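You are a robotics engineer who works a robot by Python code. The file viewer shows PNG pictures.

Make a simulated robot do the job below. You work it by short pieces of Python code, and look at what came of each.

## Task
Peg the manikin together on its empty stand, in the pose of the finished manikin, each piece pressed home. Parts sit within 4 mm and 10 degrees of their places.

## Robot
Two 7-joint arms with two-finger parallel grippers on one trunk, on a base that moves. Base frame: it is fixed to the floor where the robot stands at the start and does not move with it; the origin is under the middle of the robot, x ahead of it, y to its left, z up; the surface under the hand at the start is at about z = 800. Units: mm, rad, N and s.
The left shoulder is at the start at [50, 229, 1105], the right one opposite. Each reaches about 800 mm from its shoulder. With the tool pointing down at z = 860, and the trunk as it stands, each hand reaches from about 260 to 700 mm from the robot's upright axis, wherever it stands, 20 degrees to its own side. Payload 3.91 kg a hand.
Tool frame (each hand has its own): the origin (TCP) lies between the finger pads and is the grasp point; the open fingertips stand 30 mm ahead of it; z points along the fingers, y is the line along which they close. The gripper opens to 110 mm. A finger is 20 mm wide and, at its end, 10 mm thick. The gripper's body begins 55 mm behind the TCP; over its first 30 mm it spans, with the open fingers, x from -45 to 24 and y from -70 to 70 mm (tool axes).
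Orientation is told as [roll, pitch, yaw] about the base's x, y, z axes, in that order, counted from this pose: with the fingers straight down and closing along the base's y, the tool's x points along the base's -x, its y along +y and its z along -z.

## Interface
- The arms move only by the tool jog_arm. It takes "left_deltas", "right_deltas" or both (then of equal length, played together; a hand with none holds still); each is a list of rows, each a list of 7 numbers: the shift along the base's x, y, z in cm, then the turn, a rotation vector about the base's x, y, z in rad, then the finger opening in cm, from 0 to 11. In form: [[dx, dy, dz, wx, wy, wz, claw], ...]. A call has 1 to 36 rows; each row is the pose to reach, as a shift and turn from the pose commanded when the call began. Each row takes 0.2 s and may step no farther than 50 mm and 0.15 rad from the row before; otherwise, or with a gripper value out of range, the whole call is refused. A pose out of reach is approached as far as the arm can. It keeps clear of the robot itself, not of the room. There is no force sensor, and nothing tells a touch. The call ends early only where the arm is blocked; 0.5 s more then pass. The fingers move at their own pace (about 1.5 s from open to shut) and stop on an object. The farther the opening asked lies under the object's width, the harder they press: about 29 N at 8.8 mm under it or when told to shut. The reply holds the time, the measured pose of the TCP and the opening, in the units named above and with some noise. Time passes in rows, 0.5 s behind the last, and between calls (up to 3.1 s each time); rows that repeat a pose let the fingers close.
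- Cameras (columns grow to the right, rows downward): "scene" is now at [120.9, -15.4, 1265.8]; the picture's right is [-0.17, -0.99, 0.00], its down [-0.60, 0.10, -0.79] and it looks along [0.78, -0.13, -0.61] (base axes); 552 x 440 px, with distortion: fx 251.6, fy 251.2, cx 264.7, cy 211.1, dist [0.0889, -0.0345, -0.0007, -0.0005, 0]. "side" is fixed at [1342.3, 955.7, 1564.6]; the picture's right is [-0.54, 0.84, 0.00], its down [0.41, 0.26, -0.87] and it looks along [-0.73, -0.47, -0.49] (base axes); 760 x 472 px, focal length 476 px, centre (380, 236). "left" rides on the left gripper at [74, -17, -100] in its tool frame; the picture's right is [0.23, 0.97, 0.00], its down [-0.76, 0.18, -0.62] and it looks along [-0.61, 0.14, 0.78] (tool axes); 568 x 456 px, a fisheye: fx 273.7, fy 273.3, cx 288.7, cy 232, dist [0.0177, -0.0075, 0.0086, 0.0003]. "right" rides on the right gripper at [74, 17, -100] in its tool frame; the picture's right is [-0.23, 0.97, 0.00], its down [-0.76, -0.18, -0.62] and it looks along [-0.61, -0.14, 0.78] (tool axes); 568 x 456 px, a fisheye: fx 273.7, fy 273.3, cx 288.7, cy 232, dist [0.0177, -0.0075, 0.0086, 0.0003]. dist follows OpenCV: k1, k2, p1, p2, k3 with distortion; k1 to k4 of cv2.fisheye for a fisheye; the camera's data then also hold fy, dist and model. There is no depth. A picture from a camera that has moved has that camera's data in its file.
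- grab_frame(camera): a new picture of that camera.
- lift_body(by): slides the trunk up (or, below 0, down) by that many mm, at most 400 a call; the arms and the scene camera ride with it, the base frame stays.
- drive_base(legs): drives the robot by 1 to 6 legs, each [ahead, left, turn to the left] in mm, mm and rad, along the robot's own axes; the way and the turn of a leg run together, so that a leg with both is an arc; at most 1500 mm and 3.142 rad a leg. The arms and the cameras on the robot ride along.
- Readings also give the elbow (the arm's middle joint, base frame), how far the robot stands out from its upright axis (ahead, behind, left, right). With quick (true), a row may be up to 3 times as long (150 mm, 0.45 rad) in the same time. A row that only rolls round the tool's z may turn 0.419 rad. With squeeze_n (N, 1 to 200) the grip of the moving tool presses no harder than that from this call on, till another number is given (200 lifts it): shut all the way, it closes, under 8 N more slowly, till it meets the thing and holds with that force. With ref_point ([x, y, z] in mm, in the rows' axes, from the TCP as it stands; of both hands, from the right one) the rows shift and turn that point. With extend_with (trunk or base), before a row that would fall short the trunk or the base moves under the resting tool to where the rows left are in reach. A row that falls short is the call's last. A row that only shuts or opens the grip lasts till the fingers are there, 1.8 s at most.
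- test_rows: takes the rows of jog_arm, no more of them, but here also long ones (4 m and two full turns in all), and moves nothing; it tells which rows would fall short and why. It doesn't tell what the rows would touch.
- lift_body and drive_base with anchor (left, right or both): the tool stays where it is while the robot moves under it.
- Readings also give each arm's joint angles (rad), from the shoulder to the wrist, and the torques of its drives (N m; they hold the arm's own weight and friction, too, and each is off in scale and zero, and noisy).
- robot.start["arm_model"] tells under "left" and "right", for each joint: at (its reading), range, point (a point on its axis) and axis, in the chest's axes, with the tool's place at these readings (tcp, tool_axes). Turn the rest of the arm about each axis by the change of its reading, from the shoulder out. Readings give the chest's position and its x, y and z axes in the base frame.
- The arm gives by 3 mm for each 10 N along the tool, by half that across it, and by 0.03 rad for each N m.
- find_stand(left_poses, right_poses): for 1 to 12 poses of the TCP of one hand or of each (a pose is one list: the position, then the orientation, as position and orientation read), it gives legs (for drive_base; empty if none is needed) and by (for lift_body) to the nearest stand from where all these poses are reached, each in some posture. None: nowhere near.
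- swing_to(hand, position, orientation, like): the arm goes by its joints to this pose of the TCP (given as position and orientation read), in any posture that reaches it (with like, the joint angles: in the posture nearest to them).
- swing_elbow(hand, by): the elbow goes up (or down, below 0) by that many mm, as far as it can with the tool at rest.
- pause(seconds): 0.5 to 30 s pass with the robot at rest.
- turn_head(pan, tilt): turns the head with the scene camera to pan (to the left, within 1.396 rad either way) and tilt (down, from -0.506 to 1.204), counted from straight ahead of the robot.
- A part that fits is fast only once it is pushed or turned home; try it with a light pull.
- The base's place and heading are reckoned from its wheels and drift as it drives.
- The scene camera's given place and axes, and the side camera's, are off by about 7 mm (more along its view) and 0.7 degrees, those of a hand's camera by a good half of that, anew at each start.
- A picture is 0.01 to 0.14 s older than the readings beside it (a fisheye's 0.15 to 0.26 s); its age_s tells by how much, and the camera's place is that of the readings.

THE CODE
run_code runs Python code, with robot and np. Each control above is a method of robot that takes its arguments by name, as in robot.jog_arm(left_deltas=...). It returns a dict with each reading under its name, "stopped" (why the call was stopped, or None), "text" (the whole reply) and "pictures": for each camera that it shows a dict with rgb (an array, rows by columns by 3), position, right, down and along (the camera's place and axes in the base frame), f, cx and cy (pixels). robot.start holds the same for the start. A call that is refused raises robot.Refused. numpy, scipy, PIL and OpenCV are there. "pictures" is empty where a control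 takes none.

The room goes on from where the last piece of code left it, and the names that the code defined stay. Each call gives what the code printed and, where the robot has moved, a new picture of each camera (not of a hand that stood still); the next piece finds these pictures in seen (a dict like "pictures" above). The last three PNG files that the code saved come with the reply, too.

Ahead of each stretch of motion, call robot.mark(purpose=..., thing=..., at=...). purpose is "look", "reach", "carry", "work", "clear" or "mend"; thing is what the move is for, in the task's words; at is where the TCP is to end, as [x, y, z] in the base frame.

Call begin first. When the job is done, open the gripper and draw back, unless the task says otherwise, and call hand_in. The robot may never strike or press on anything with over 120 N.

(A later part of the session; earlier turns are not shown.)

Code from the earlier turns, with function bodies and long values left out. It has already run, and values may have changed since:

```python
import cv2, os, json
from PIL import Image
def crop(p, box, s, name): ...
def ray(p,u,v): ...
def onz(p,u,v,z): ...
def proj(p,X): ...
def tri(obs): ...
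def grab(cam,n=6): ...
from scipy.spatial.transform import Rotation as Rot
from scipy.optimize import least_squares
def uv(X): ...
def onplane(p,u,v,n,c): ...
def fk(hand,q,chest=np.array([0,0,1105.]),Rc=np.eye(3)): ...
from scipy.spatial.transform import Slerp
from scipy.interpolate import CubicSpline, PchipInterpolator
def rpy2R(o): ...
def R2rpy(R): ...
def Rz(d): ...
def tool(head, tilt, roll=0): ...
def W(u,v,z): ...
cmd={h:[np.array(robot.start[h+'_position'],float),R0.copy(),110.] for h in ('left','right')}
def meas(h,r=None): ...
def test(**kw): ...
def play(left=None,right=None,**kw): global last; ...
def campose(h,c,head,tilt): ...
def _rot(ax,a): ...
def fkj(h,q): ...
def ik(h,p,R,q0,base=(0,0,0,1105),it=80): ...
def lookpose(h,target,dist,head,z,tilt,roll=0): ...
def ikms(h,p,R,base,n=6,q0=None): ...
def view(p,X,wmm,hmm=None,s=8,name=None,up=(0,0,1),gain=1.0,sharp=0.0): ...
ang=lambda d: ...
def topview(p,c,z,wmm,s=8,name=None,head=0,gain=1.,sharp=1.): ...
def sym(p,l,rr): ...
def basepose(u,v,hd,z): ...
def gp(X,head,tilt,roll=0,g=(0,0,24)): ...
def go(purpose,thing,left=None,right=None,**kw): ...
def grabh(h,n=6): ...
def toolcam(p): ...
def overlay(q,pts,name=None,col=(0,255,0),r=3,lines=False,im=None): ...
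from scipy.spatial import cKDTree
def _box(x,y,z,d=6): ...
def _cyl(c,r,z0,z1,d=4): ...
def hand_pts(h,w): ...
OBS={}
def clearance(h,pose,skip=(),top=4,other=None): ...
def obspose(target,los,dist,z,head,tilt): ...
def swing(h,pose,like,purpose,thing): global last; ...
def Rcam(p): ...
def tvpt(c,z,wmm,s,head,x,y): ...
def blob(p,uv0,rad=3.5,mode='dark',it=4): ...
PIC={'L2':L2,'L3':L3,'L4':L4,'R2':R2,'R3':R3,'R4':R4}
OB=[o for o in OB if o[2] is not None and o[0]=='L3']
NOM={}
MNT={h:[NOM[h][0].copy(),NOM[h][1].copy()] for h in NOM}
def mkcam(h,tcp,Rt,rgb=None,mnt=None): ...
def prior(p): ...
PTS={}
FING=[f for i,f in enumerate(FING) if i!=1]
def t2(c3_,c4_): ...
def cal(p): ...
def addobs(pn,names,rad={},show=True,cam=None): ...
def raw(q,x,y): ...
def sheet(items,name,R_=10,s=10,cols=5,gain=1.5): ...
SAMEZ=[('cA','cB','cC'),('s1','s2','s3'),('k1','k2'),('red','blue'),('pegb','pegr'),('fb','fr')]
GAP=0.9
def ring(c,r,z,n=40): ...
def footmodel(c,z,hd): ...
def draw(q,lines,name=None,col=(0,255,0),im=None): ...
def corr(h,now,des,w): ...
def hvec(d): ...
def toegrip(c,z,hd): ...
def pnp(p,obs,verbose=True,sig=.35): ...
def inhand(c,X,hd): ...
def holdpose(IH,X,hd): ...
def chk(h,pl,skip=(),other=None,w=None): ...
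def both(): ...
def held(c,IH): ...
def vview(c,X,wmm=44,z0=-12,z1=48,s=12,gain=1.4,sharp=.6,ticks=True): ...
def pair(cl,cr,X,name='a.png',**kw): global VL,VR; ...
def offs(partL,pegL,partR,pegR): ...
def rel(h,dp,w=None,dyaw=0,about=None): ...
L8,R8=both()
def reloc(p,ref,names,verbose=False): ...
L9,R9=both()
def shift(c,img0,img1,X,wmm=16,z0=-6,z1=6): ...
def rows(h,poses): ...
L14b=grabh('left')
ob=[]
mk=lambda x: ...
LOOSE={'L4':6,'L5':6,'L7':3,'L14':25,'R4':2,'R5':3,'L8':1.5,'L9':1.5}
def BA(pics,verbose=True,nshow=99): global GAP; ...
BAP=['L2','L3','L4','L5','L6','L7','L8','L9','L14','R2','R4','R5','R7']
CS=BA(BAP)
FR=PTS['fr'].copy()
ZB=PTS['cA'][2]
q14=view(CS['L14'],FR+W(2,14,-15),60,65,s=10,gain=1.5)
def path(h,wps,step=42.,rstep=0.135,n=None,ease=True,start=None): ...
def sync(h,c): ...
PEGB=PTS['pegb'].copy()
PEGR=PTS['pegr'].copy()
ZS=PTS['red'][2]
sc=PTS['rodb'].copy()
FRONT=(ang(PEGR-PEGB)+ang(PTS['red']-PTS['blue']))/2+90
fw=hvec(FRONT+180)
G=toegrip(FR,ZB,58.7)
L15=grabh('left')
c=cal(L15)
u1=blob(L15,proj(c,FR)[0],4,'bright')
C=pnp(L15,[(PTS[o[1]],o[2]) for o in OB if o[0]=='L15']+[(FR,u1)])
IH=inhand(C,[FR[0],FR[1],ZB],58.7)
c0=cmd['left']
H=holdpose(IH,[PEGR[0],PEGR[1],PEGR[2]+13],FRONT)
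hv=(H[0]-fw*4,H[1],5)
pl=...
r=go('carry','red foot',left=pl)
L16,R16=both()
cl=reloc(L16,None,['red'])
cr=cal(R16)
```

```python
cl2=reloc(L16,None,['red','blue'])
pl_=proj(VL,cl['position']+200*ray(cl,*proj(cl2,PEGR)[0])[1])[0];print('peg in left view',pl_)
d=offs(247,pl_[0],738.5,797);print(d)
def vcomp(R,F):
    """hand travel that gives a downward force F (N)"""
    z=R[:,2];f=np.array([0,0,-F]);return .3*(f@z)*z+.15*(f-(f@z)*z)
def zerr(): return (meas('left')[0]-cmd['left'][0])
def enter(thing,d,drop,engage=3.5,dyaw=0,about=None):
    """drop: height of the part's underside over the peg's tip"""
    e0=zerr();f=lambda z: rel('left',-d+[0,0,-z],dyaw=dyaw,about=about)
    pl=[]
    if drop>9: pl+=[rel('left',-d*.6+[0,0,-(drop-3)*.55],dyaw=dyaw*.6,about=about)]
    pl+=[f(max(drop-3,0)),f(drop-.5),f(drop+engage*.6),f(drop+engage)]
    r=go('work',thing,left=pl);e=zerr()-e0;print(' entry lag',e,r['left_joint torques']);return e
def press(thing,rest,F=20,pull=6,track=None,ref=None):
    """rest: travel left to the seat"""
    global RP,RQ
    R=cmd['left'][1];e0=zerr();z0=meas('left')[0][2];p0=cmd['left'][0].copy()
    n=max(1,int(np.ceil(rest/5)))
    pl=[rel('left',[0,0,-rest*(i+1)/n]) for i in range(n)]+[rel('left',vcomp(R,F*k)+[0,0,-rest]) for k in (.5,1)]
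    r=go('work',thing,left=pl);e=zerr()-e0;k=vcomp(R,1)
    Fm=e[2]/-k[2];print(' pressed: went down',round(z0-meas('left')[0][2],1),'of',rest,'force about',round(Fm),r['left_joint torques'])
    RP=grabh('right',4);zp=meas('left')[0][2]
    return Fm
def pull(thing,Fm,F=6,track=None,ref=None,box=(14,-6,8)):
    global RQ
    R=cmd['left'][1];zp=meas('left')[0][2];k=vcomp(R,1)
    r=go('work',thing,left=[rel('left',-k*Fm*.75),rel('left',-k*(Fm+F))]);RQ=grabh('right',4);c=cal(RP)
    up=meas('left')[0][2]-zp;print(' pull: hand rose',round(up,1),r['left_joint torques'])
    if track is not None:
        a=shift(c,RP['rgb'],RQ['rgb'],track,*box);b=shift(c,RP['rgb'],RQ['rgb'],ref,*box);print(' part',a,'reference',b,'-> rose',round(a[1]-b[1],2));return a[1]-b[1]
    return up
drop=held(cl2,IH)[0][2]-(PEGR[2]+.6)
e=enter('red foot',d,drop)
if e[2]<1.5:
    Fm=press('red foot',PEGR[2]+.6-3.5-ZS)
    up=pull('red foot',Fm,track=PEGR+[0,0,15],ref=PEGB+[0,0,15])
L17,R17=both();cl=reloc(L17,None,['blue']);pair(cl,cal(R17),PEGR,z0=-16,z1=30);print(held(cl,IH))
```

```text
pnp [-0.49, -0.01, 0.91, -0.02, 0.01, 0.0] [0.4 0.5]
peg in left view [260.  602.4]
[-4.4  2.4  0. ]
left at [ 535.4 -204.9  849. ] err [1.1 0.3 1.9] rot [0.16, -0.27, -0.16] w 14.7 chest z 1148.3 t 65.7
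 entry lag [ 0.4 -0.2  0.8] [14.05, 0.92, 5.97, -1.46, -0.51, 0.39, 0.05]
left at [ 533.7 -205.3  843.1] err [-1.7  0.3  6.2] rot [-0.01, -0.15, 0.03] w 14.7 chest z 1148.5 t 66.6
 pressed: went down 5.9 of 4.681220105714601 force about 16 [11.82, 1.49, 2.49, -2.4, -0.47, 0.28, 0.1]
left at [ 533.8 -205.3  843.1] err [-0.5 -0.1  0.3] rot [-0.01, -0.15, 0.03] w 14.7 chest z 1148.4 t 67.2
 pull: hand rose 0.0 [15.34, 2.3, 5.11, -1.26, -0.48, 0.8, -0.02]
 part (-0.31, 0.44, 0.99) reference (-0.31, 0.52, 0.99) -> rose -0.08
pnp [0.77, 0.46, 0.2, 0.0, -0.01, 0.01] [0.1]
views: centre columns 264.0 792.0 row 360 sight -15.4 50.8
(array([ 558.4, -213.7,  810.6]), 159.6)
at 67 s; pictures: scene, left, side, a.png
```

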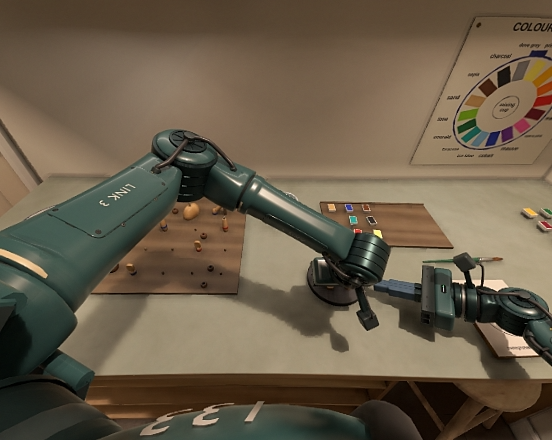

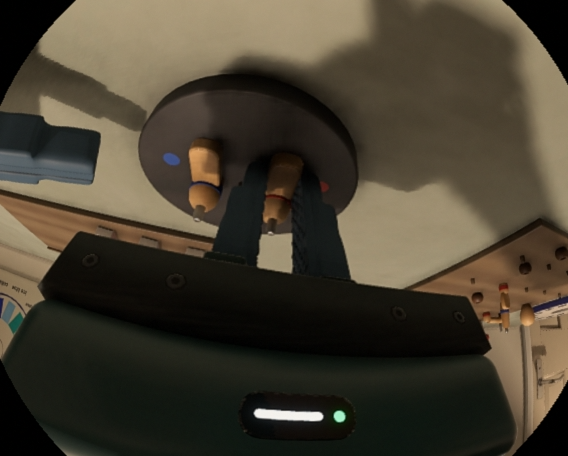

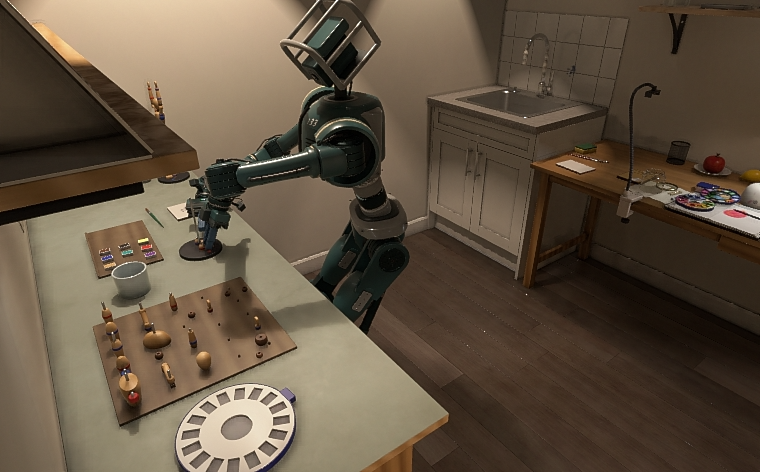

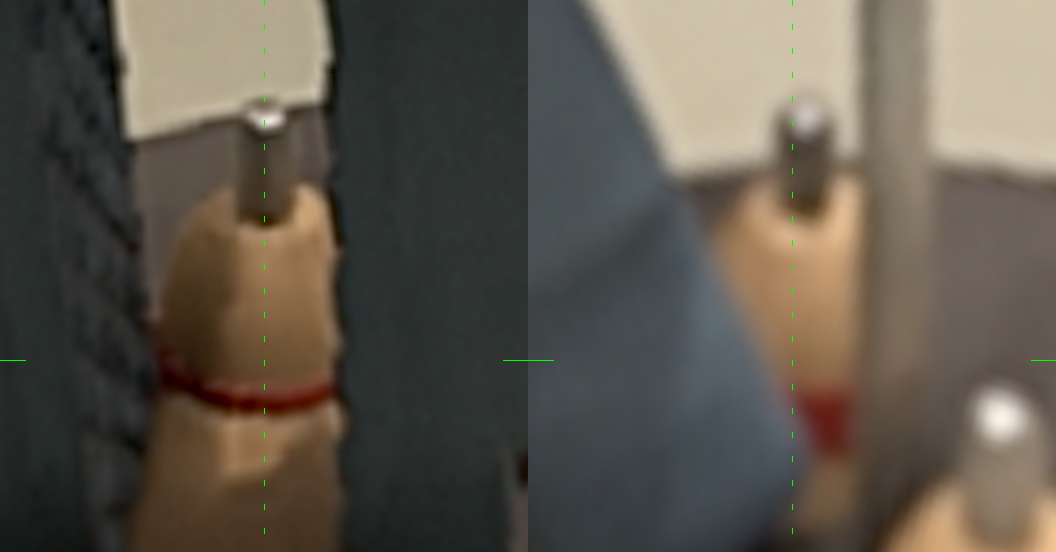

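```python
def release(thing,w):
    z0=meas('left')[0][2];r=go('clear',thing,left=[rel('left',[0,0,0],w=w)]);print(' hand sprang by',round(meas('left')[0][2]-z0,1));return r
OBS['rod']=_cyl(sc,2.6,812,977,2)
OBS['rfootS']=np.vstack([_cyl(PEGR,9,812,832,3),_cyl(PEGR,2.5,832,841,2),_box((8,34),(-8,8),(812,820),3)@Rz(FRONT).T+[PEGR[0],PEGR[1],0]])
b4=onz(CS['L4'],112,164,ZB);print('red shin base',uv(b4))
o,dd=ray(CS['L4'],76,198);t=np.linalg.norm((b4-o)[:2])/np.linalg.norm(dd[:2]);print('tip',uv(o+t*dd))
RS=b4.copy()
OBS['rshin']=np.vstack([_cyl(RS,10,806,868,3),_cyl(RS,2.5,868,889,2)])
release('red foot',22)
sync('left',meas('left'));c0=cmd['left']
hov=(*gp([RS[0],RS[1],877+32],-21,25,g=(0,0,22)),20)
pl=path('left',[(c0[0]-fw*14+[0,0,34],c0[1],24),(W(575,90,925),tool(-21,25),22),(W(760,215,945),tool(-21,25),20),hov])
print(len(pl),chk('left',pl,other=cmd['right']))
r=go('reach','red shin',left=pl);print(r['left_joint angles'])
L18=grabh('left');PIC['L18']=L18
V1_=vview(cal(L18),[RS[0],RS[1],ZB],44,-12,95,s=9);V2_=vview(CS['L4'],[RS[0],RS[1],ZB],44,-12,95,s=9)
Image.fromarray(np.hstack([V1_['im'],V2_['im']])).save('a.png');print(ang(V1_['a']),ang(V2_['a']))
```

```text
red shin base [904.5 242.3 806.1]
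tip [904.6 242.7 885.7]
left at [ 535.1 -204.1  843.5] err [0.8 1.1 0.7] rot [0.31, -0.33, -0.14] w 21.9 chest z 1148.6 t 67.8
 hand sprang by 0.4
15 [(10.9, 0, 'fingers', 'rod'), (12.4, 14, 'fingers', 'rshin'), (13.9, 13, 'fingers', 'rshin'), (18.8, 1, 'fingers', 'rod')]
left at [922.2 -95.6 930.1] err [-0.4 -1.   1.2] rot [-0.04, 0.34, 0.01] w 20.4 chest z 1151.9 t 71.3
[1.609, 0.709, -1.838, 1.009, -1.731, 1.065, -2.32]
-14.8 -34.6
at 71 s; pictures: scene, left, side, a.png
```

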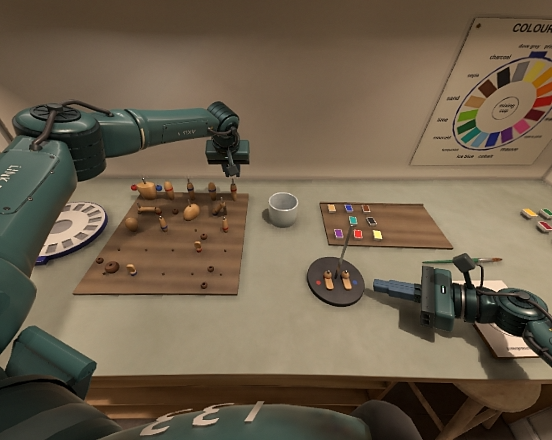

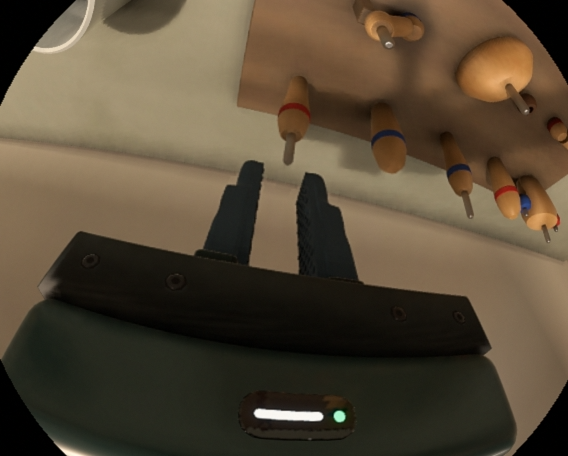

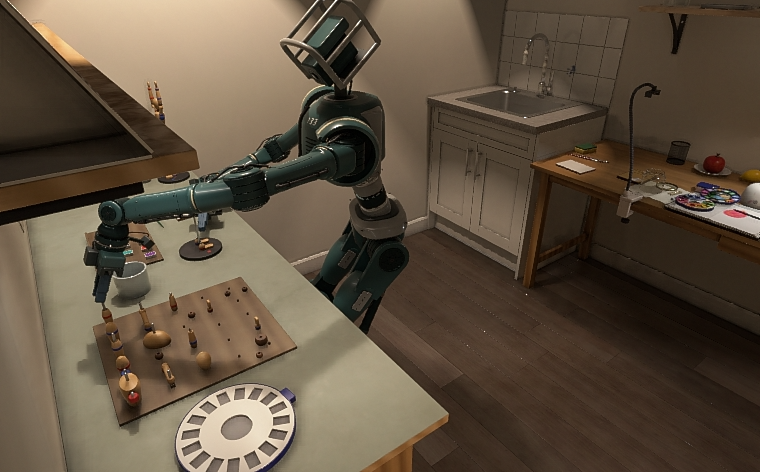

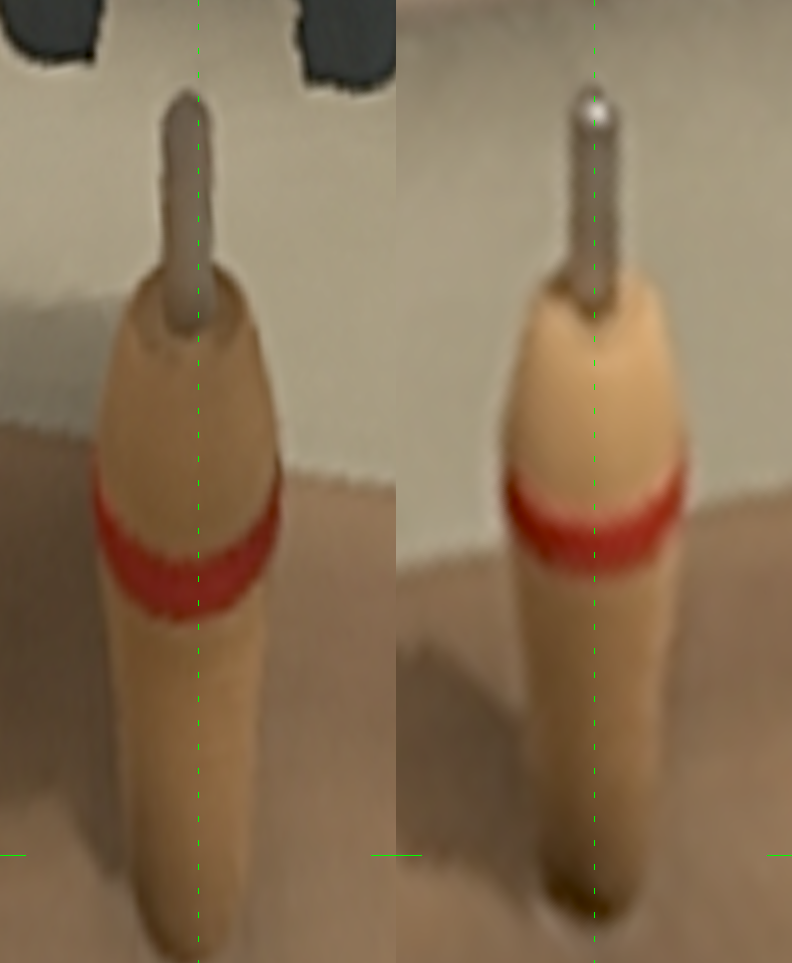

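```python
cl=cal(L18);RS=np.array([RS[0],RS[1],ZB])-1.5*V1_['a']-1.1*V1_['n']
sync('left',cl)
G=gp([RS[0],RS[1],ZB+74.5],-21,25,g=(0,0,22))
r=go('reach','red shin',left=path('left',[(G[0],G[1],16)],step=18)+[(G[0],G[1],0)])
L19=grabh('left');c=cal(L19)
IH=inhand(c,RS,0);print(IH[0])
V1_=vview(c,RS,44,-14,95,s=7);Image.fromarray(V1_['im']).save('b.png')
assert 1<r['left_width']<6
OBS.pop('rshin');c0=cmd['left'];sync('left',c)
FT=ZS+28.9  # tips of the feet's pegs
H=holdpose(IH,[PEGR[0],PEGR[1],FT+9],0);hv=(H[0],H[1],0)
pl=path('left',[(c0[0]+[0,0,22],c0[1],0),(W(820,215,1000),c0[1],0),(W(650,110,990),c0[1],0),(hv[0]+W(-6,18,14),hv[1],0),hv])
def heldpts(pts,IH,pose): return (pts@IH[1].T+IH[0])@pose[1].T+pose[0]
def chkheld(pl,pts,IH,skip=()):
    o=[]
    for i,ps in enumerate(pl):
        tr=cKDTree(heldpts(pts,IH,ps))
        o+=[(round(float(tr.query(O)[0].min()),1),i,n) for n,O in OBS.items() if n not in skip]
    return sorted(o)[:4]
SHIN=np.vstack([_cyl((0,0),6.5,0,20,2),_cyl((0,0),10,20,62,3)])
print(len(pl),chk('left',pl,other=cmd['right'],w=4),chkheld(pl,SHIN,IH))
assert chk('left',pl,other=cmd['right'],w=4)[0][0]>3 and chkheld(pl,SHIN,IH)[0][0]>4
r=go('carry','red shin',left=pl)
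L20,R20=both();cl=cal(L20);cr=cal(R20)
pair(cl,cr,[PEGR[0],PEGR[1],FT],z0=-16,z1=70);print(held(cl,IH)[0]-[PEGR[0],PEGR[1],FT])
```

```text
left at [922.3 -93.2 900.8] err [ 0.9 -0.   0.3] rot [-0.19, -0.34, 0.06] w 4.4 chest z 1151.9 t 73.0
[32.5  0.  89.3]
14 [(0.9, 13, 'fingers', 'rod'), (3.6, 12, 'fingers', 'rod'), (14.9, 11, 'fingers', 'rod'), (34.9, 10, 'fingers', 'rod')] [(7.8, 13, 'rod'), (9.5, 13, 'rfootS'), (10.3, 12, 'rod'), (10.8, 12, 'rfootS')]
Traceback (most recent call last):
  File "code48", line 23, in <module>
    assert chk('left',pl,other=cmd['right'],w=4)[0][0]>3 and chkheld(pl,SHIN,IH)[0][0]>4
           ^^^^^^^^^^^^^^^^^^^^^^^^^^^^^^^^^^^^^^^^^^^^^^^^^^^^^^^^^^^^^^^^^^^^^^^^^^^^^
AssertionError
at 73 s; pictures: scene, left, side, b.png
```

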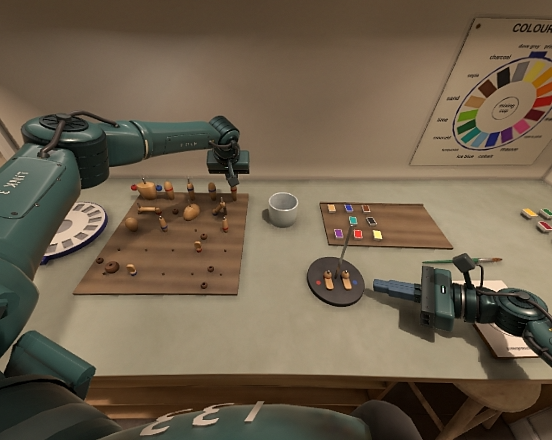

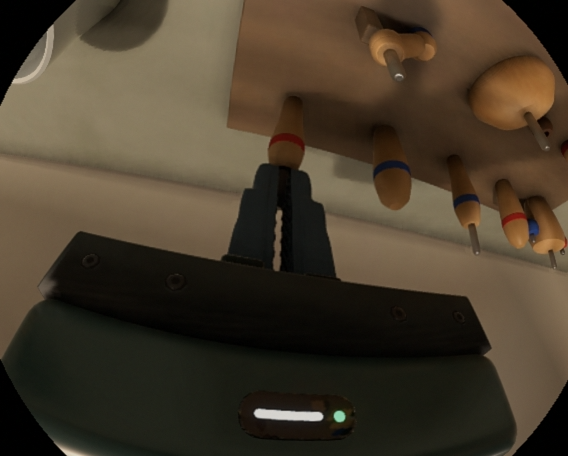

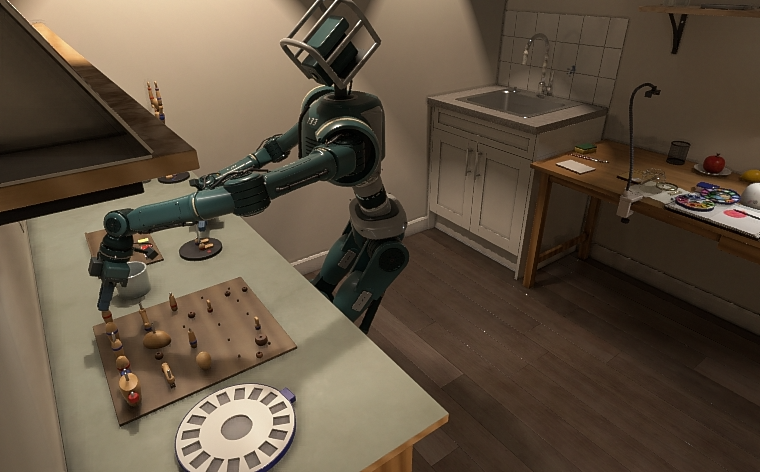

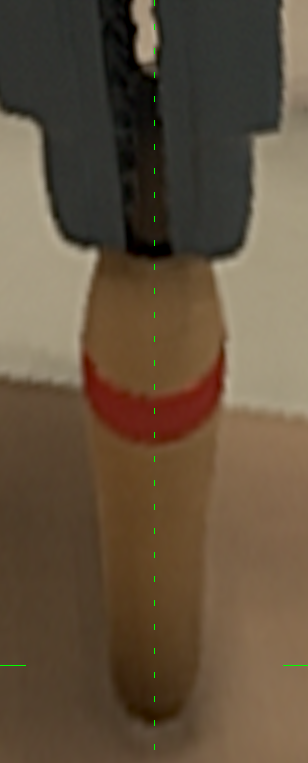

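```python
H=holdpose(IH,[PEGR[0],PEGR[1],FT+9],-20);hv=(H[0]+W(-1.5,1.5,0),H[1],0)
pl=path('left',[(c0[0]+[0,0,22],c0[1],0),(W(820,215,1000),tool(-25,25),0),(W(650,110,990),tool(-35,25),0),(hv[0]+W(-6,18,14),hv[1],0),hv])
print(len(pl),chk('left',pl,other=cmd['right'],w=4.4),chkheld(pl,SHIN,IH),clearance('left',(H[0]-[0,0,17],H[1],8)))
assert chk('left',pl,other=cmd['right'],w=4.4)[0][0]>3 and chkheld(pl,SHIN,IH)[0][0]>4
r=go('carry','red shin',left=pl)
L20,R20=both();cl=cal(L20);cr=cal(R20)
pair(cl,cr,[PEGR[0],PEGR[1],FT],z0=-16,z1=70);print(held(cl,IH)[0]-[PEGR[0],PEGR[1],FT])
```

```text
14 [(5.2, 13, 'fingers', 'rod'), (7.3, 12, 'fingers', 'rod'), (17.2, 11, 'fingers', 'rod'), (37.1, 10, 'fingers', 'rod')] [(8.8, 13, 'rfootS'), (9.2, 13, 'rod'), (10.7, 12, 'rfootS'), (11.9, 12, 'rod')] [(2.5, 'fingers', 'rod'), (18.2, 'body', 'rod'), (55.0, 'fingers', 'rfootS'), (61.7, 'fingers', 'bfoot')]
left at [ 549.4 -205.6  943.6] err [-1.1  0.1 -0.6] rot [0.1, 0.14, 0.01] w 4.4 chest z 1151.2 t 76.2
views: centre columns 264.0 792.0 row 840 sight -35.2 50.8
[-2.6  2.2  8.4]
at 76 s; pictures: scene, left, side, a.png
```

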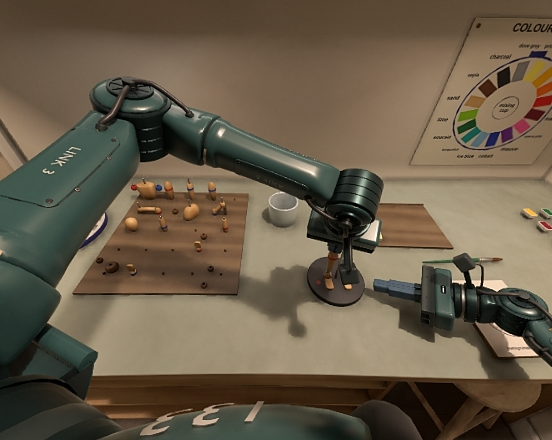

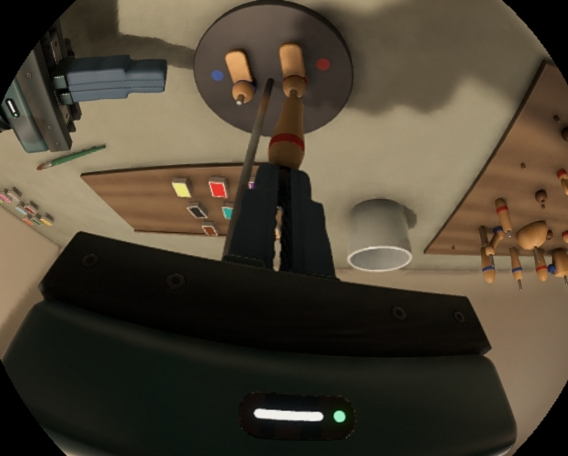

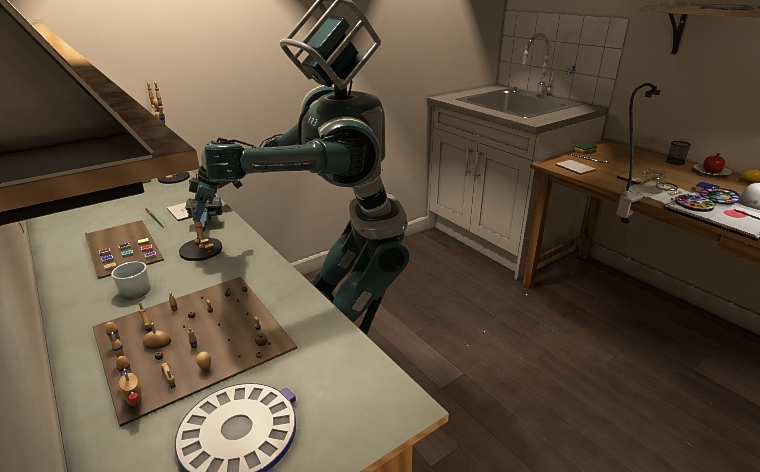

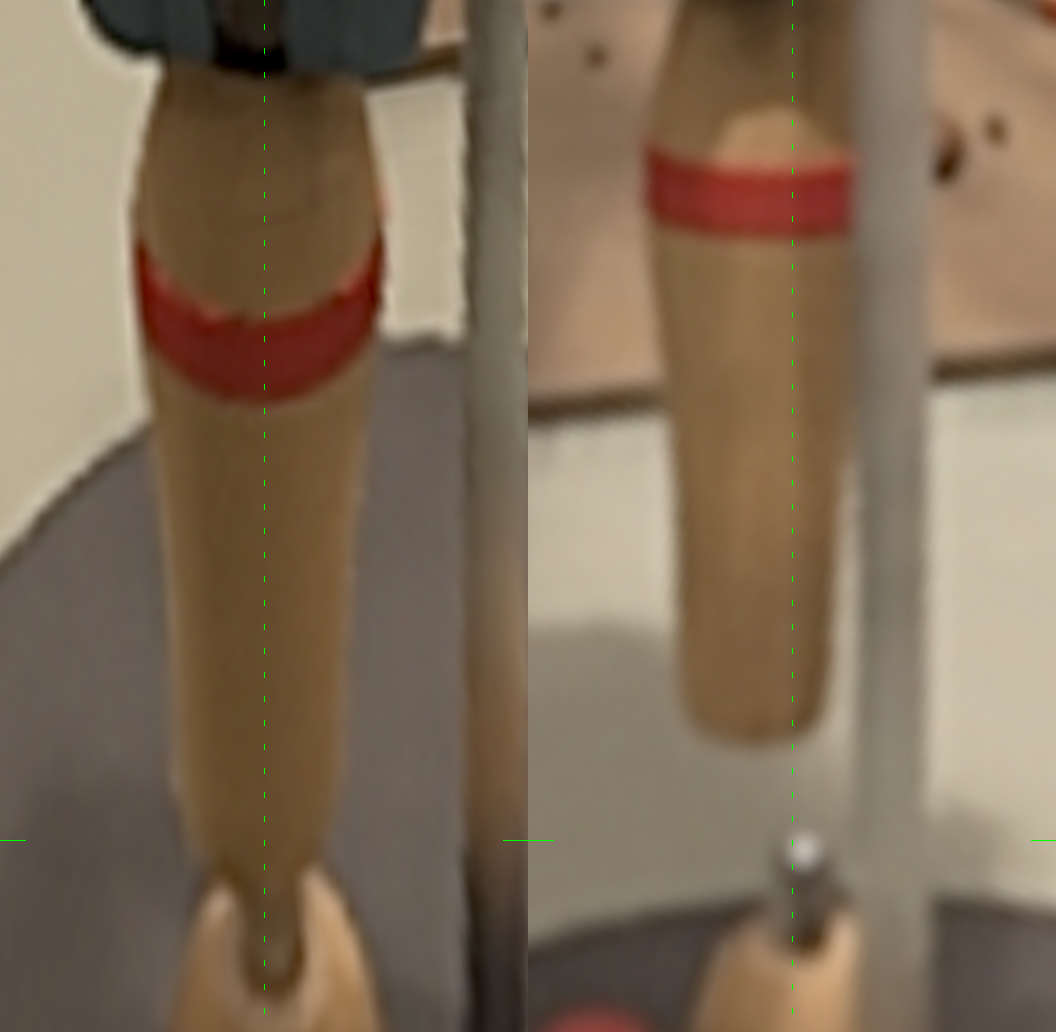

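```python
def edge(Vw,row,x0,tol=14,hh=10,off=0):
    im=Vw['clean'].astype(np.float32)[max(0,row-hh):row+hh].mean(0)
    g=np.linalg.norm(np.gradient(cv2.GaussianBlur(im[None],(0,0),2)[0],axis=0),axis=1)
    a=int(x0-off-tol);seg=g[a:a+2*tol+1];i=seg.argmax();w=np.clip(seg-.6*seg[i],0,None)*(np.abs(np.arange(len(seg))-i)<10)
    return a+off+float((w*np.arange(len(seg))).sum()/w.sum())
def mids(Vw,lst,off=0,tol=14):
    out=[]
    for row,a,b in lst:
        l=edge(Vw,row,a,tol,off=off) if a else np.nan;r_=edge(Vw,row,b,tol,off=off) if b else np.nan
        out.append((l+r_)/2);print(f'row {row}: {l:.1f} {r_:.1f} mid {(l+r_)/2:.1f} width {(r_-l)/Vw["s"]:.1f}')
    return out
mids(VL,[(100,157,368),(200,134,385),(270,137,383),(400,148,370),(550,163,355),(700,172,343),(940,243,302),(1000,178,374),(100,468,0),(950,468,0)]);print()
mids(VR,[(60,665,0),(180,646,0),(300,655,0),(440,668,0),(500,672,841),(580,677,833),(670,682,828),(890,775,835),(450,0,931),(50,0,931),(800,858,931)],528);
```

```text
row 100: 153.2 365.6 mid 259.4 width 17.7
row 200: 131.8 382.4 mid 257.1 width 20.9
row 270: 132.8 383.9 mid 258.4 width 20.9
row 400: 148.5 369.3 mid 258.9 width 18.4
row 550: 163.1 352.5 mid 257.8 width 15.8
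row 700: 183.0 335.9 mid 259.5 width 12.7
row 940: 239.2 304.5 mid 271.8 width 5.4
row 1000: 174.0 373.4 mid 273.7 width 16.6
row 100: 463.0 nan mid nan width nan
row 950: 464.8 nan mid nan width nan

row 60: 662.8 nan mid nan width nan
row 180: 645.2 nan mid nan width nan
row 300: 653.3 nan mid nan width nan
row 440: 668.8 nan mid nan width nan
row 500: 673.8 838.6 mid 756.2 width 13.7
row 580: 675.4 835.0 mid 755.2 width 13.3
row 670: 677.8 830.3 mid 754.0 width 12.7
row 890: 785.4 844.6 mid 815.0 width 4.9
row 450: nan 926.8 mid nan width nan
row 50: nan 929.7 mid nan width nan
row 800: 852.7 923.6 mid 888.1 width 5.9
at 76 s; pictures: none, as the robot has not moved
```

```python
def relT(dp,rv=None,about=None,w=None):
    p,R,w0=cmd['left'];q=p+np.array(dp,float)
    if rv is not None:
        M=Rot.from_rotvec(rv).as_matrix();R=M@R;q=q+(M-np.eye(3))@(-np.array(about))
    return (q,R,w0 if w is None else w)
def enter(thing,d,drop,engage=3.5,rv=None,about=None):
    global RE
    e0=zerr();f=lambda z,k=1: relT(-d*k+[0,0,-z],None if rv is None else np.array(rv)*k,about)
    pl=[]
    if drop>8 or np.linalg.norm(d)>3: pl+=[f(max(drop-3,0)*.5,.65)]
    pl+=[f(max(drop-3,0)),f(drop-.7),f(drop+engage*.7),f(drop+engage)]
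    r=go('work',thing,left=pl);e=zerr()-e0;print(' entry lag',e,r['left_joint torques']);RE=grabh('right',4);return e
def travel(A,B,track,ref,box=(14,-6,8),rbox=(14,-6,8)):
    c=cal(A);a=shift(c,A['rgb'],B['rgb'],track,*box);b=shift(c,A['rgb'],B['rgb'],ref,*rbox)
    print('  part',a,'reference',b,'-> moved up',round(a[1]-b[1],2));return a[1]-b[1],min(a[2],b[2])
def press(thing,rest,track,ref,F=20,**kw):
    """track: a mark on the part as it stands after the entry"""
    global RP
    R=cmd['left'][1];e0=zerr();z0=meas('left')[0][2];k=vcomp(R,1)
    n=max(1,int(np.ceil(rest/5)))
    pl=[rel('left',[0,0,-rest*(i+1)/n]) for i in range(n)]+[rel('left',k*F*q+[0,0,-rest]) for q in (.7,1)]
    r=go('work',thing,left=pl);RP=grabh('right',4)
    dz,qual=travel(RE,RP,track,ref,**kw);dh=meas('left')[0][2]-z0
    use=dz if qual>.85 and abs(dz-dh)<2 else dh
    Fm=(rest-k[2]*F+use)/-k[2];print(' pressed: part',round(dz,1),'hand',round(dh,1),'of',round(-rest,1),'force about',round(Fm),r['left_joint torques'])
    return Fm,dz
def pull(thing,Fm,track,ref,F=6,**kw):
    global RQ
    R=cmd['left'][1];zp=meas('left')[0][2];k=vcomp(R,1)
    r=go('work',thing,left=[rel('left',-k*Fm*.9),rel('left',-k*(Fm+F))]);RQ=grabh('right',4)
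    print(' pull: hand rose',round(meas('left')[0][2]-zp,1),r['left_joint torques'])
    return travel(RP,RQ,track,ref,**kw)[0]
d=offs(258.5,272.5,753,805);print(d)
bot=held(cl,IH)[0]-cl['tcp']
rv=np.cross([0,0,1],-VR['n'])*np.radians(.7)
e=enter('red shin',d,10,rv=rv,about=bot)
band=np.array([PEGR[0],PEGR[1],FT-3.5+44])-5*VR['n'];refB=np.array([PEGB[0],PEGB[1],FT-6])
if e[2]<1.7:
    Fm,dz=press('red shin',5.3,band,refB,box=(14,-8,8))
    up=pull('red shin',Fm,band+[0,0,dz],refB,box=(14,-8,8))
L21,R21=both();cl=cal(L21);pair(cl,cal(R21),[PEGR[0],PEGR[1],FT],z0=-24,z1=56,s=10);print(held(cl,IH)[0])
```

```text
[-2.8  3.4  0. ]
left at [ 551.5 -208.5  930.9] err [-0.9 -0.1  0.3] rot [0.44, 0.33, -0.03] w 4.4 chest z 1151.2 t 77.5
 entry lag [ 0.2 -0.2  0.9] [14.35, 1.41, 6.62, -1.77, -0.56, 0.03, 0.1]
left at [ 551.3 -208.7  925. ] err [-2.   0.4  5.1] rot [0.41, -0.1, -0.08] w 4.4 chest z 1150.6 t 78.6
  part (0.16, -7.44, 0.76) reference (0.64, -0.47, 1.0) -> moved up -6.97
 pressed: part -7.0 hand -5.9 of -5.3 force about 18 [9.34, 1.33, 2.88, -2.4, -0.61, -0.33, 0.08]
left at [ 551.3 -208.4  924.9] err [-0.9 -0.2 -1.5] rot [0.18, -0.21, 0.05] w 4.4 chest z 1151.4 t 79.2
 pull: hand rose -0.1 [14.59, 0.95, 6.38, -1.44, -0.7, 0.22, 0.07]
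  part (-0.49, 0.09, 0.99) reference (-0.44, 0.29, 0.99) -> moved up -0.2
views: centre columns 220.0 660.0 row 560 sight -35.1 50.9
[ 559.6 -214.   830.5]
at 79 s; pictures: scene, left, side, a.png
```

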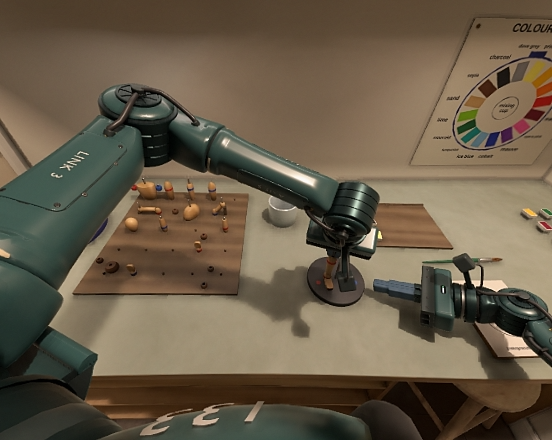

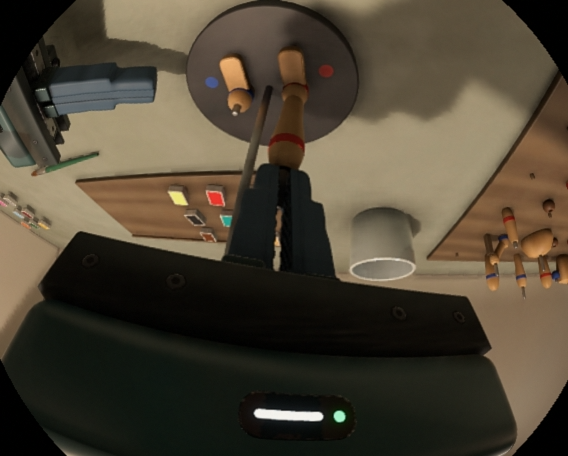

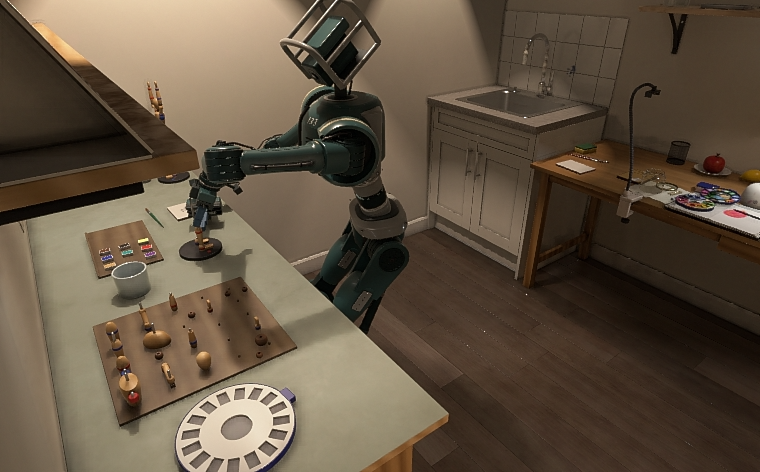

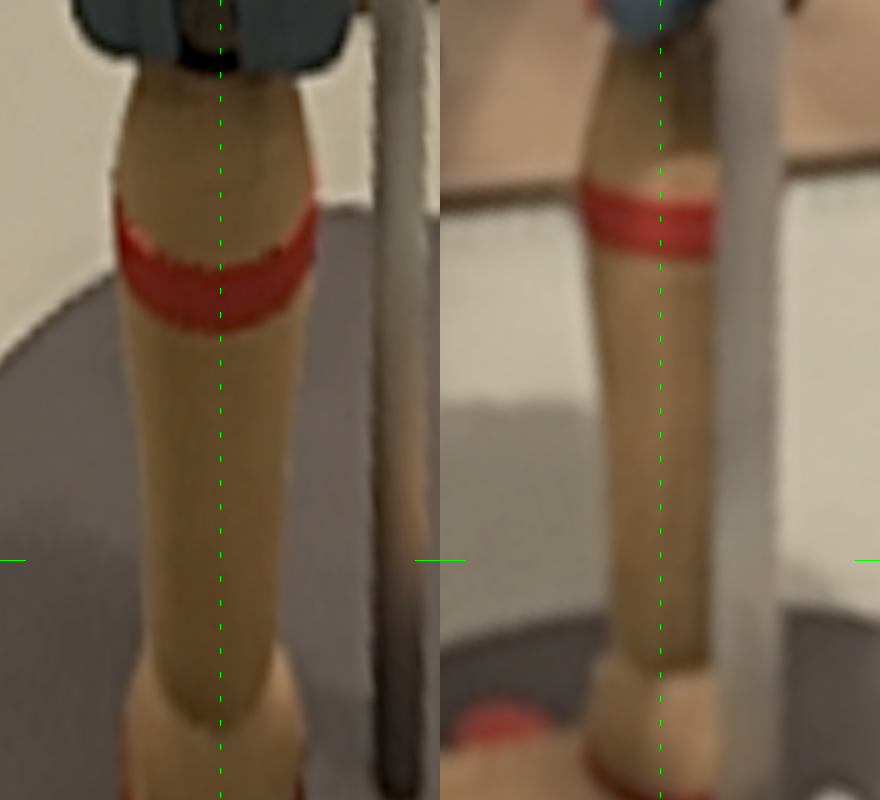

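```python
def bandfit(c,X,col,rad,zr=14,s=6):
    X=np.array(X,float);u_=proj(c,X)[0]
    if not(8<u_[0]<560 and 8<u_[1]<300) or (X-c['position'])@c['along']<20: return None
    Vw=vview(c,X,2*rad+16,-zr-rad*1.5,zr,s=s,gain=1,sharp=0,ticks=False);im=Vw['clean'].astype(np.float32)+3
    g=(im[...,2]/im[...,0]-.5) if col=='blue' else (im[...,0]/im[...,1]-1.45)
    g[im.sum(2)<45]=0
    th=.55 if col=='blue' else .7
    n,lab,st,ce=cv2.connectedComponentsWithStats((g>th).astype(np.uint8))
    best=None
    for i in range(1,n):
        w=st[i,2]/s
        if abs(w-2*rad)<2.2 and abs(st[i,0]+st[i,2]/2-Vw['w']/2)<6*s: best=i
    if best is None: return None
    x0,y0,w,h=st[best,:4];m=lab==best;lat=(x0+(w-1)/2-Vw['w']/2)/s
    yc=np.nonzero(m[:,int(x0+w/2)])[0]
    if not len(yc): return None
    D=np.linalg.norm((X-c['position'])[:2])
    return dict(n=Vw['n'],a=Vw['a'],lat=lat,w=w/s,D=np.linalg.norm(X-c['position']),zf=X[2]+Vw['z1']-yc.mean()/s,Dh=D,cam=c)
def locate(cams,X,col,rad,verbose=True):
    X=np.array(X,float)
    for it in range(2):
        fs=[(k,bandfit(c,X,col,rad)) for k,c in cams.items()];fs=[(k,f) for k,f in fs if f]
        if len(fs)<2: print('too few',[k for k,f in fs]);return X
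        A=[];b=[]
        for k,f in fs:
            w=150/f['D'];A.append(np.r_[f['n'][:2],0]*w);b.append(f['lat']*w)
            tn=(f['cam']['position'][2]-f['zf'])/f['Dh'];w2=w*.5/np.hypot(1,tn)
            A.append(np.r_[f['a'][:2]*tn,1]*w2);b.append((f['zf']-X[2]+rad*tn)*w2)
        s=least_squares(lambda x:np.array(A)@x-b,np.zeros(3),loss='soft_l1',f_scale=.5);X=X+s.x
    if verbose: print(uv(X),[(k,ang(f['a']),round(f['w'],1)) for k,f in fs],s.fun.round(1))
    return X
CB={k:CS[k] for k in ('L3','L4','L5','L6','L14')};CB.update(L15=C,L18=cal(L18),L19=cal(L19))
LOC={}
for k,(u_,v_,z_,col,rad) in dict(bshin=(905,372,849,'blue',10.3),bthigh=(904,307,848,'blue',12.5),rthigh=(906,437,848,'red',12.5),bfore=(760,424,822,'blue',8.3),rfore=(756,255,822,'red',8.3),bhand=(615,453,810,'blue',6.5),rhand=(685,318,810,'red',6.5),bua=(829,292,810,'blue',7.5),rua=(832,460,810,'red',7.5)).items():
    print(k,end=' ');LOC[k]=locate(CB,W(u_,v_,z_),col,rad)
ims=[vview(CB[n],[*LOC['bshin'][:2],ZB],36,-10,92,s=7)['im'] for n in ('L19','L14','L15')]+[vview(CB[n],[*LOC['bthigh'][:2],ZB],36,-10,92,s=7)['im'] for n in ('L19','L14')]
Image.fromarray(np.hstack(ims)).save('a.png')
```

```text
bshin too few []
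bthigh [904.5 312.  850.6] [('L14', -67.7, np.float64(22.8)), ('L18', 14.9, np.float64(22.8)), ('L19', 14.0, np.float64(23.2))] [ 0.1 -0.2 -0.2  0.1  0.2  0.1]
rthigh [906.9 447.9 850.7] [('L18', 40.9, np.float64(24.2)), ('L19', 40.4, np.float64(25.5))] [-0.3  0.   0.3 -0. ]
bfore [761.9 425.7 824.8] [('L14', -87.0, np.float64(14.7)), ('L15', -84.4, np.float64(15.0))] [-0.3 -0.1  0.2  0. ]
rfore too few []
bhand [616.5 454.9 812.9] [('L5', 106.9, np.float64(12.7)), ('L6', 107.1, np.float64(12.7)), ('L14', 179.0, np.float64(12.7)), ('L15', -178.7, np.float64(12.7))] [-0.2  0.   0.1  0.1  0.2 -0.4 -0.1  0.1]
rhand too few ['L6']
bua [831.1 296.5 813.4] [('L14', -84.3, np.float64(14.8)), ('L15', -83.4, np.float64(15.0))] [ 0.3  0.  -0.3 -0. ]
rua [836.  466.8 812.8] [('L3', 28.2, np.float64(13.5)), ('L4', 23.2, np.float64(15.2)), ('L14', -37.9, np.float64(16.7)), ('L18', 58.3, np.float64(16.0))] [-0.1  0.1 -0.2  0.1  0.1 -0.1  0.3  0. ]
at 79 s; pictures: a.png
```

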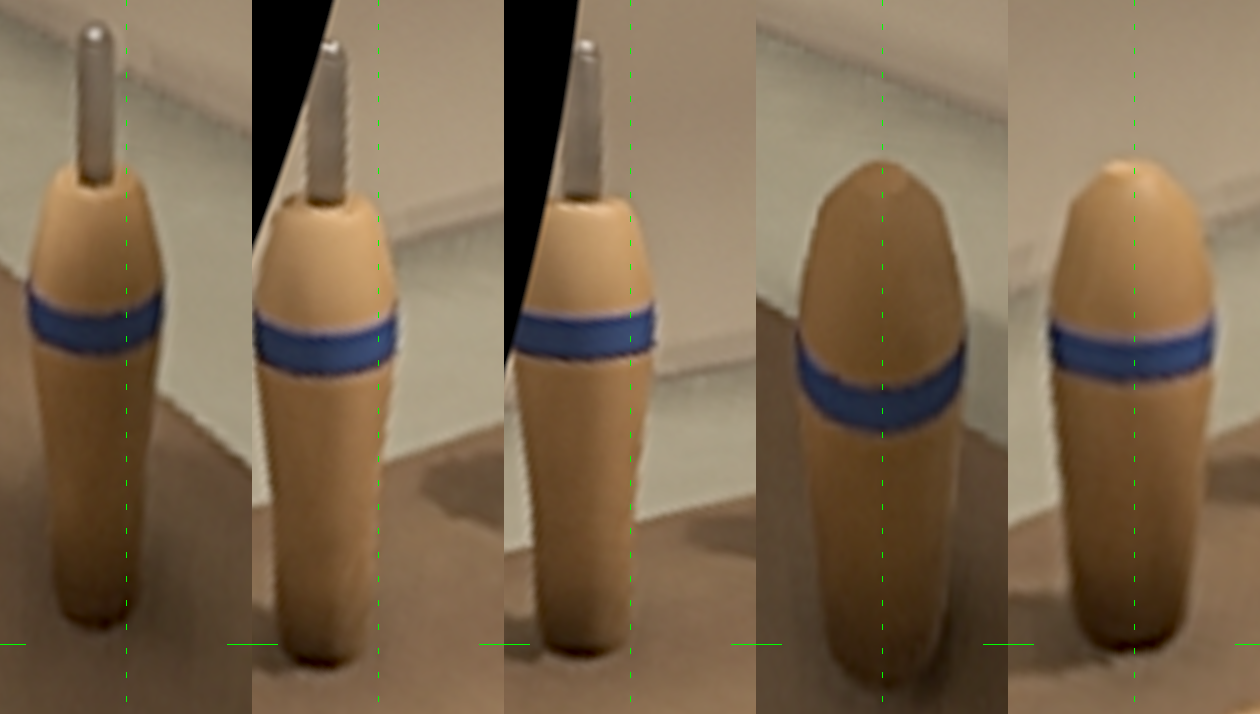

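```python
LOC['bshin']=locate(CB,W(906,380,850),'blue',10.0)
LOC['rfore']=locate(CB,W(760,254,824),'red',7.5);LOC['rhand']=locate(CB,W(686,317,813),'red',6.4)
def setobs(n,c,r_,top): OBS[n]=_cyl(c,r_,806,top,3)
for k,r_,top in (('bthigh',12,876),('rthigh',12,876),('bfore',8,863),('rfore',8,863),('bhand',8,843),('rhand',8,843),('bua',8,830),('rua',8,830)): setobs(k,LOC[k],r_,top)
setobs('chest',W(908,516,0),28,890);setobs('chestb',W(908,477,0),8,877);setobs('chestr',W(908,555,0),8,877)
BS=np.array([*LOC['bshin'][:2],ZB]);OBS['bshin']=np.vstack([_cyl(BS,10,806,868,3),_cyl(BS,2.5,868,890,2)])
OBS['rshinS']=np.vstack([_cyl(PEGR,10,832,893,3),_cyl(PEGR,2.5,893,914,2)])
release('red shin',8.5)
sync('left',meas('left'));c0=cmd['left']
G=gp([BS[0],BS[1],ZB+74.5],-21,25,g=(0,0,22))
pl=path('left',[(c0[0]-hvec(-41)*16+[0,0,20],c0[1],9),(W(570,90,985),tool(-35,25),16),(W(770,320,965),tool(-23,25),18),(G[0]+W(-6,0,24),G[1],18),(G[0],G[1],16)])
print(len(pl),chk('left',pl,other=cmd['right']))
assert chk('left',pl[:-3],other=cmd['right'],skip=['rshinS','bshin'])[0][0]>4
r=go('reach','blue shin',left=pl+[(G[0],G[1],0)])
L22=grabh('left');c=cal(L22);IH=inhand(c,BS,0);print(IH[0])
Image.fromarray(vview(c,BS,44,-14,80,s=7)['im']).save('b.png')
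```

```text
[905.9 379.8 852.8] [('L14', -54.6, np.float64(19.7)), ('L15', -54.5, np.float64(19.8)), ('L18', 31.4, np.float64(18.5)), ('L19', 30.8, np.float64(18.8))] [ 0.2 -0.3 -0.1 -0.  -0.2  0.2  0.2  0.1]
too few []
too few ['L6']
left at [ 552.2 -207.4  927. ] err [0.  0.8 0.6] rot [0.18, -0.21, 0.05] w 8.8 chest z 1151.7 t 79.8
 hand sprang by 2.1
17 [(1.2, 16, 'fingers', 'bshin'), (4.6, 15, 'fingers', 'bshin'), (6.1, 14, 'fingers', 'bshin'), (6.3, 0, 'fingers', 'rod')]
left at [974.8  33.3 901. ] err [1.7 0.1 0.5] rot [-0.1, 0.18, -0.16] w 4.5 chest z 1147.1 t 84.0
[32.4  0.5 89.4]
at 84 s; pictures: scene, left, side, b.png
```

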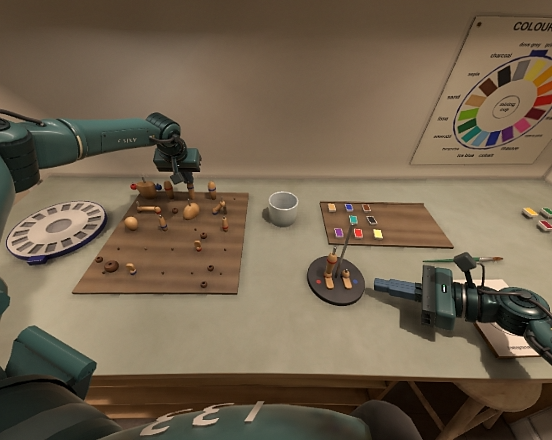

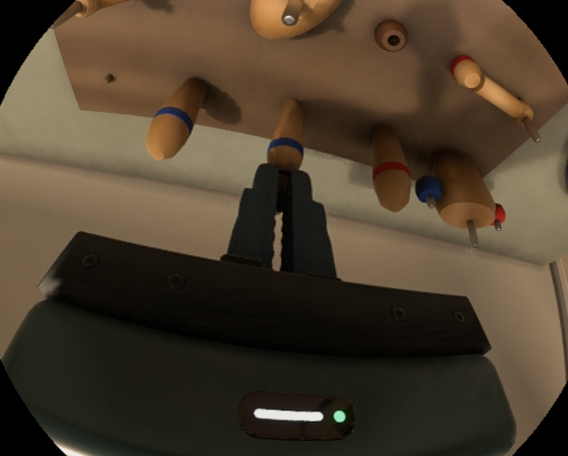

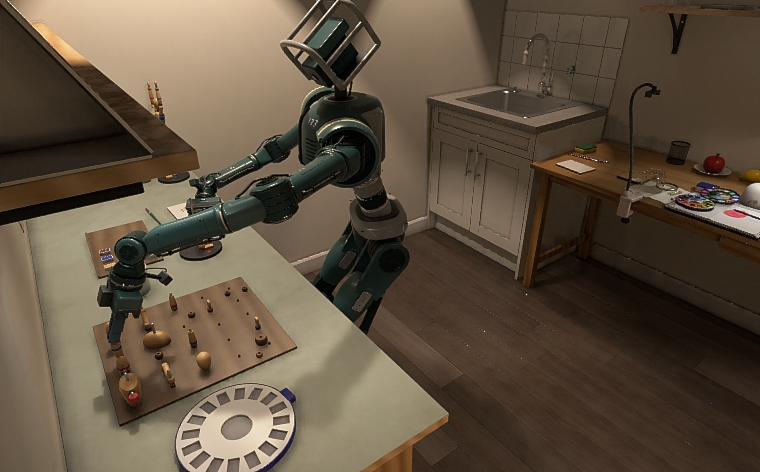

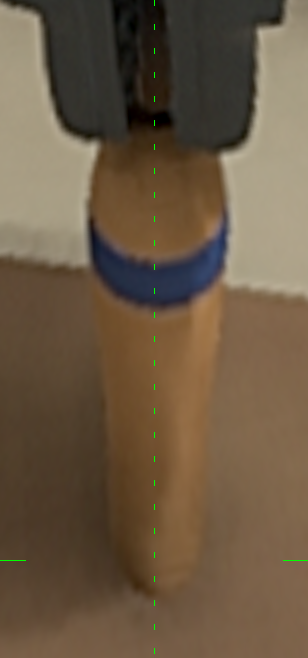

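```python
OBS.pop('bshin');sync('left',c);c0=cmd['left']
H=holdpose(IH,[PEGB[0],PEGB[1],FT+9],21);hv=(H[0]+W(-1.5,-1.5,0),H[1],0)
pl=path('left',[(c0[0]+[0,0,22],c0[1],0),(W(830,330,995),tool(-19,25),0),(W(600,120,985),tool(-10,25),0),(hv[0]+W(-48,22,14),tool(-3,25),0),(hv[0]+W(-22,-3,5),hv[1],0),hv])
a_,b_=chk('left',pl,other=cmd['right'],w=4.4),chkheld(pl,SHIN,IH);print(len(pl),a_,b_,clearance('left',(H[0]-[0,0,17],H[1],8),other=cmd['right']))
assert a_[0][0]>3 and b_[0][0]>4
r=go('carry','blue shin',left=pl)
L23,R23=both();cl=cal(L23);cr=cal(R23)
pair(cl,cr,[PEGB[0],PEGB[1],FT],z0=-16,z1=66);print(held(cl,IH)[0]-[PEGB[0],PEGB[1],FT])
```

```text
19 [(5.1, 18, 'fingers', 'rod'), (5.3, 17, 'fingers', 'rod'), (11.1, 16, 'fingers', 'rod'), (26.1, 15, 'fingers', 'rod')] [(8.9, 18, 'bfoot'), (9.3, 17, 'bfoot'), (9.5, 18, 'rod'), (10.8, 17, 'rod')] [(2.5, 'fingers', 'rod'), (16.9, 'body', 'rod'), (17.2, 'fingers', 'rshinS'), (47.9, 'cam', 'other hand')]
left at [ 532.3 -251.9  942.9] err [-1.7  0.5 -1.4] rot [0.15, 0.21, 0.19] w 4.5 chest z 1149.5 t 88.1
views: centre columns 264.0 792.0 row 792 sight 6.1 46.3
[-3.9  0.   7.4]
at 88 s; pictures: scene, left, side, a.png
```

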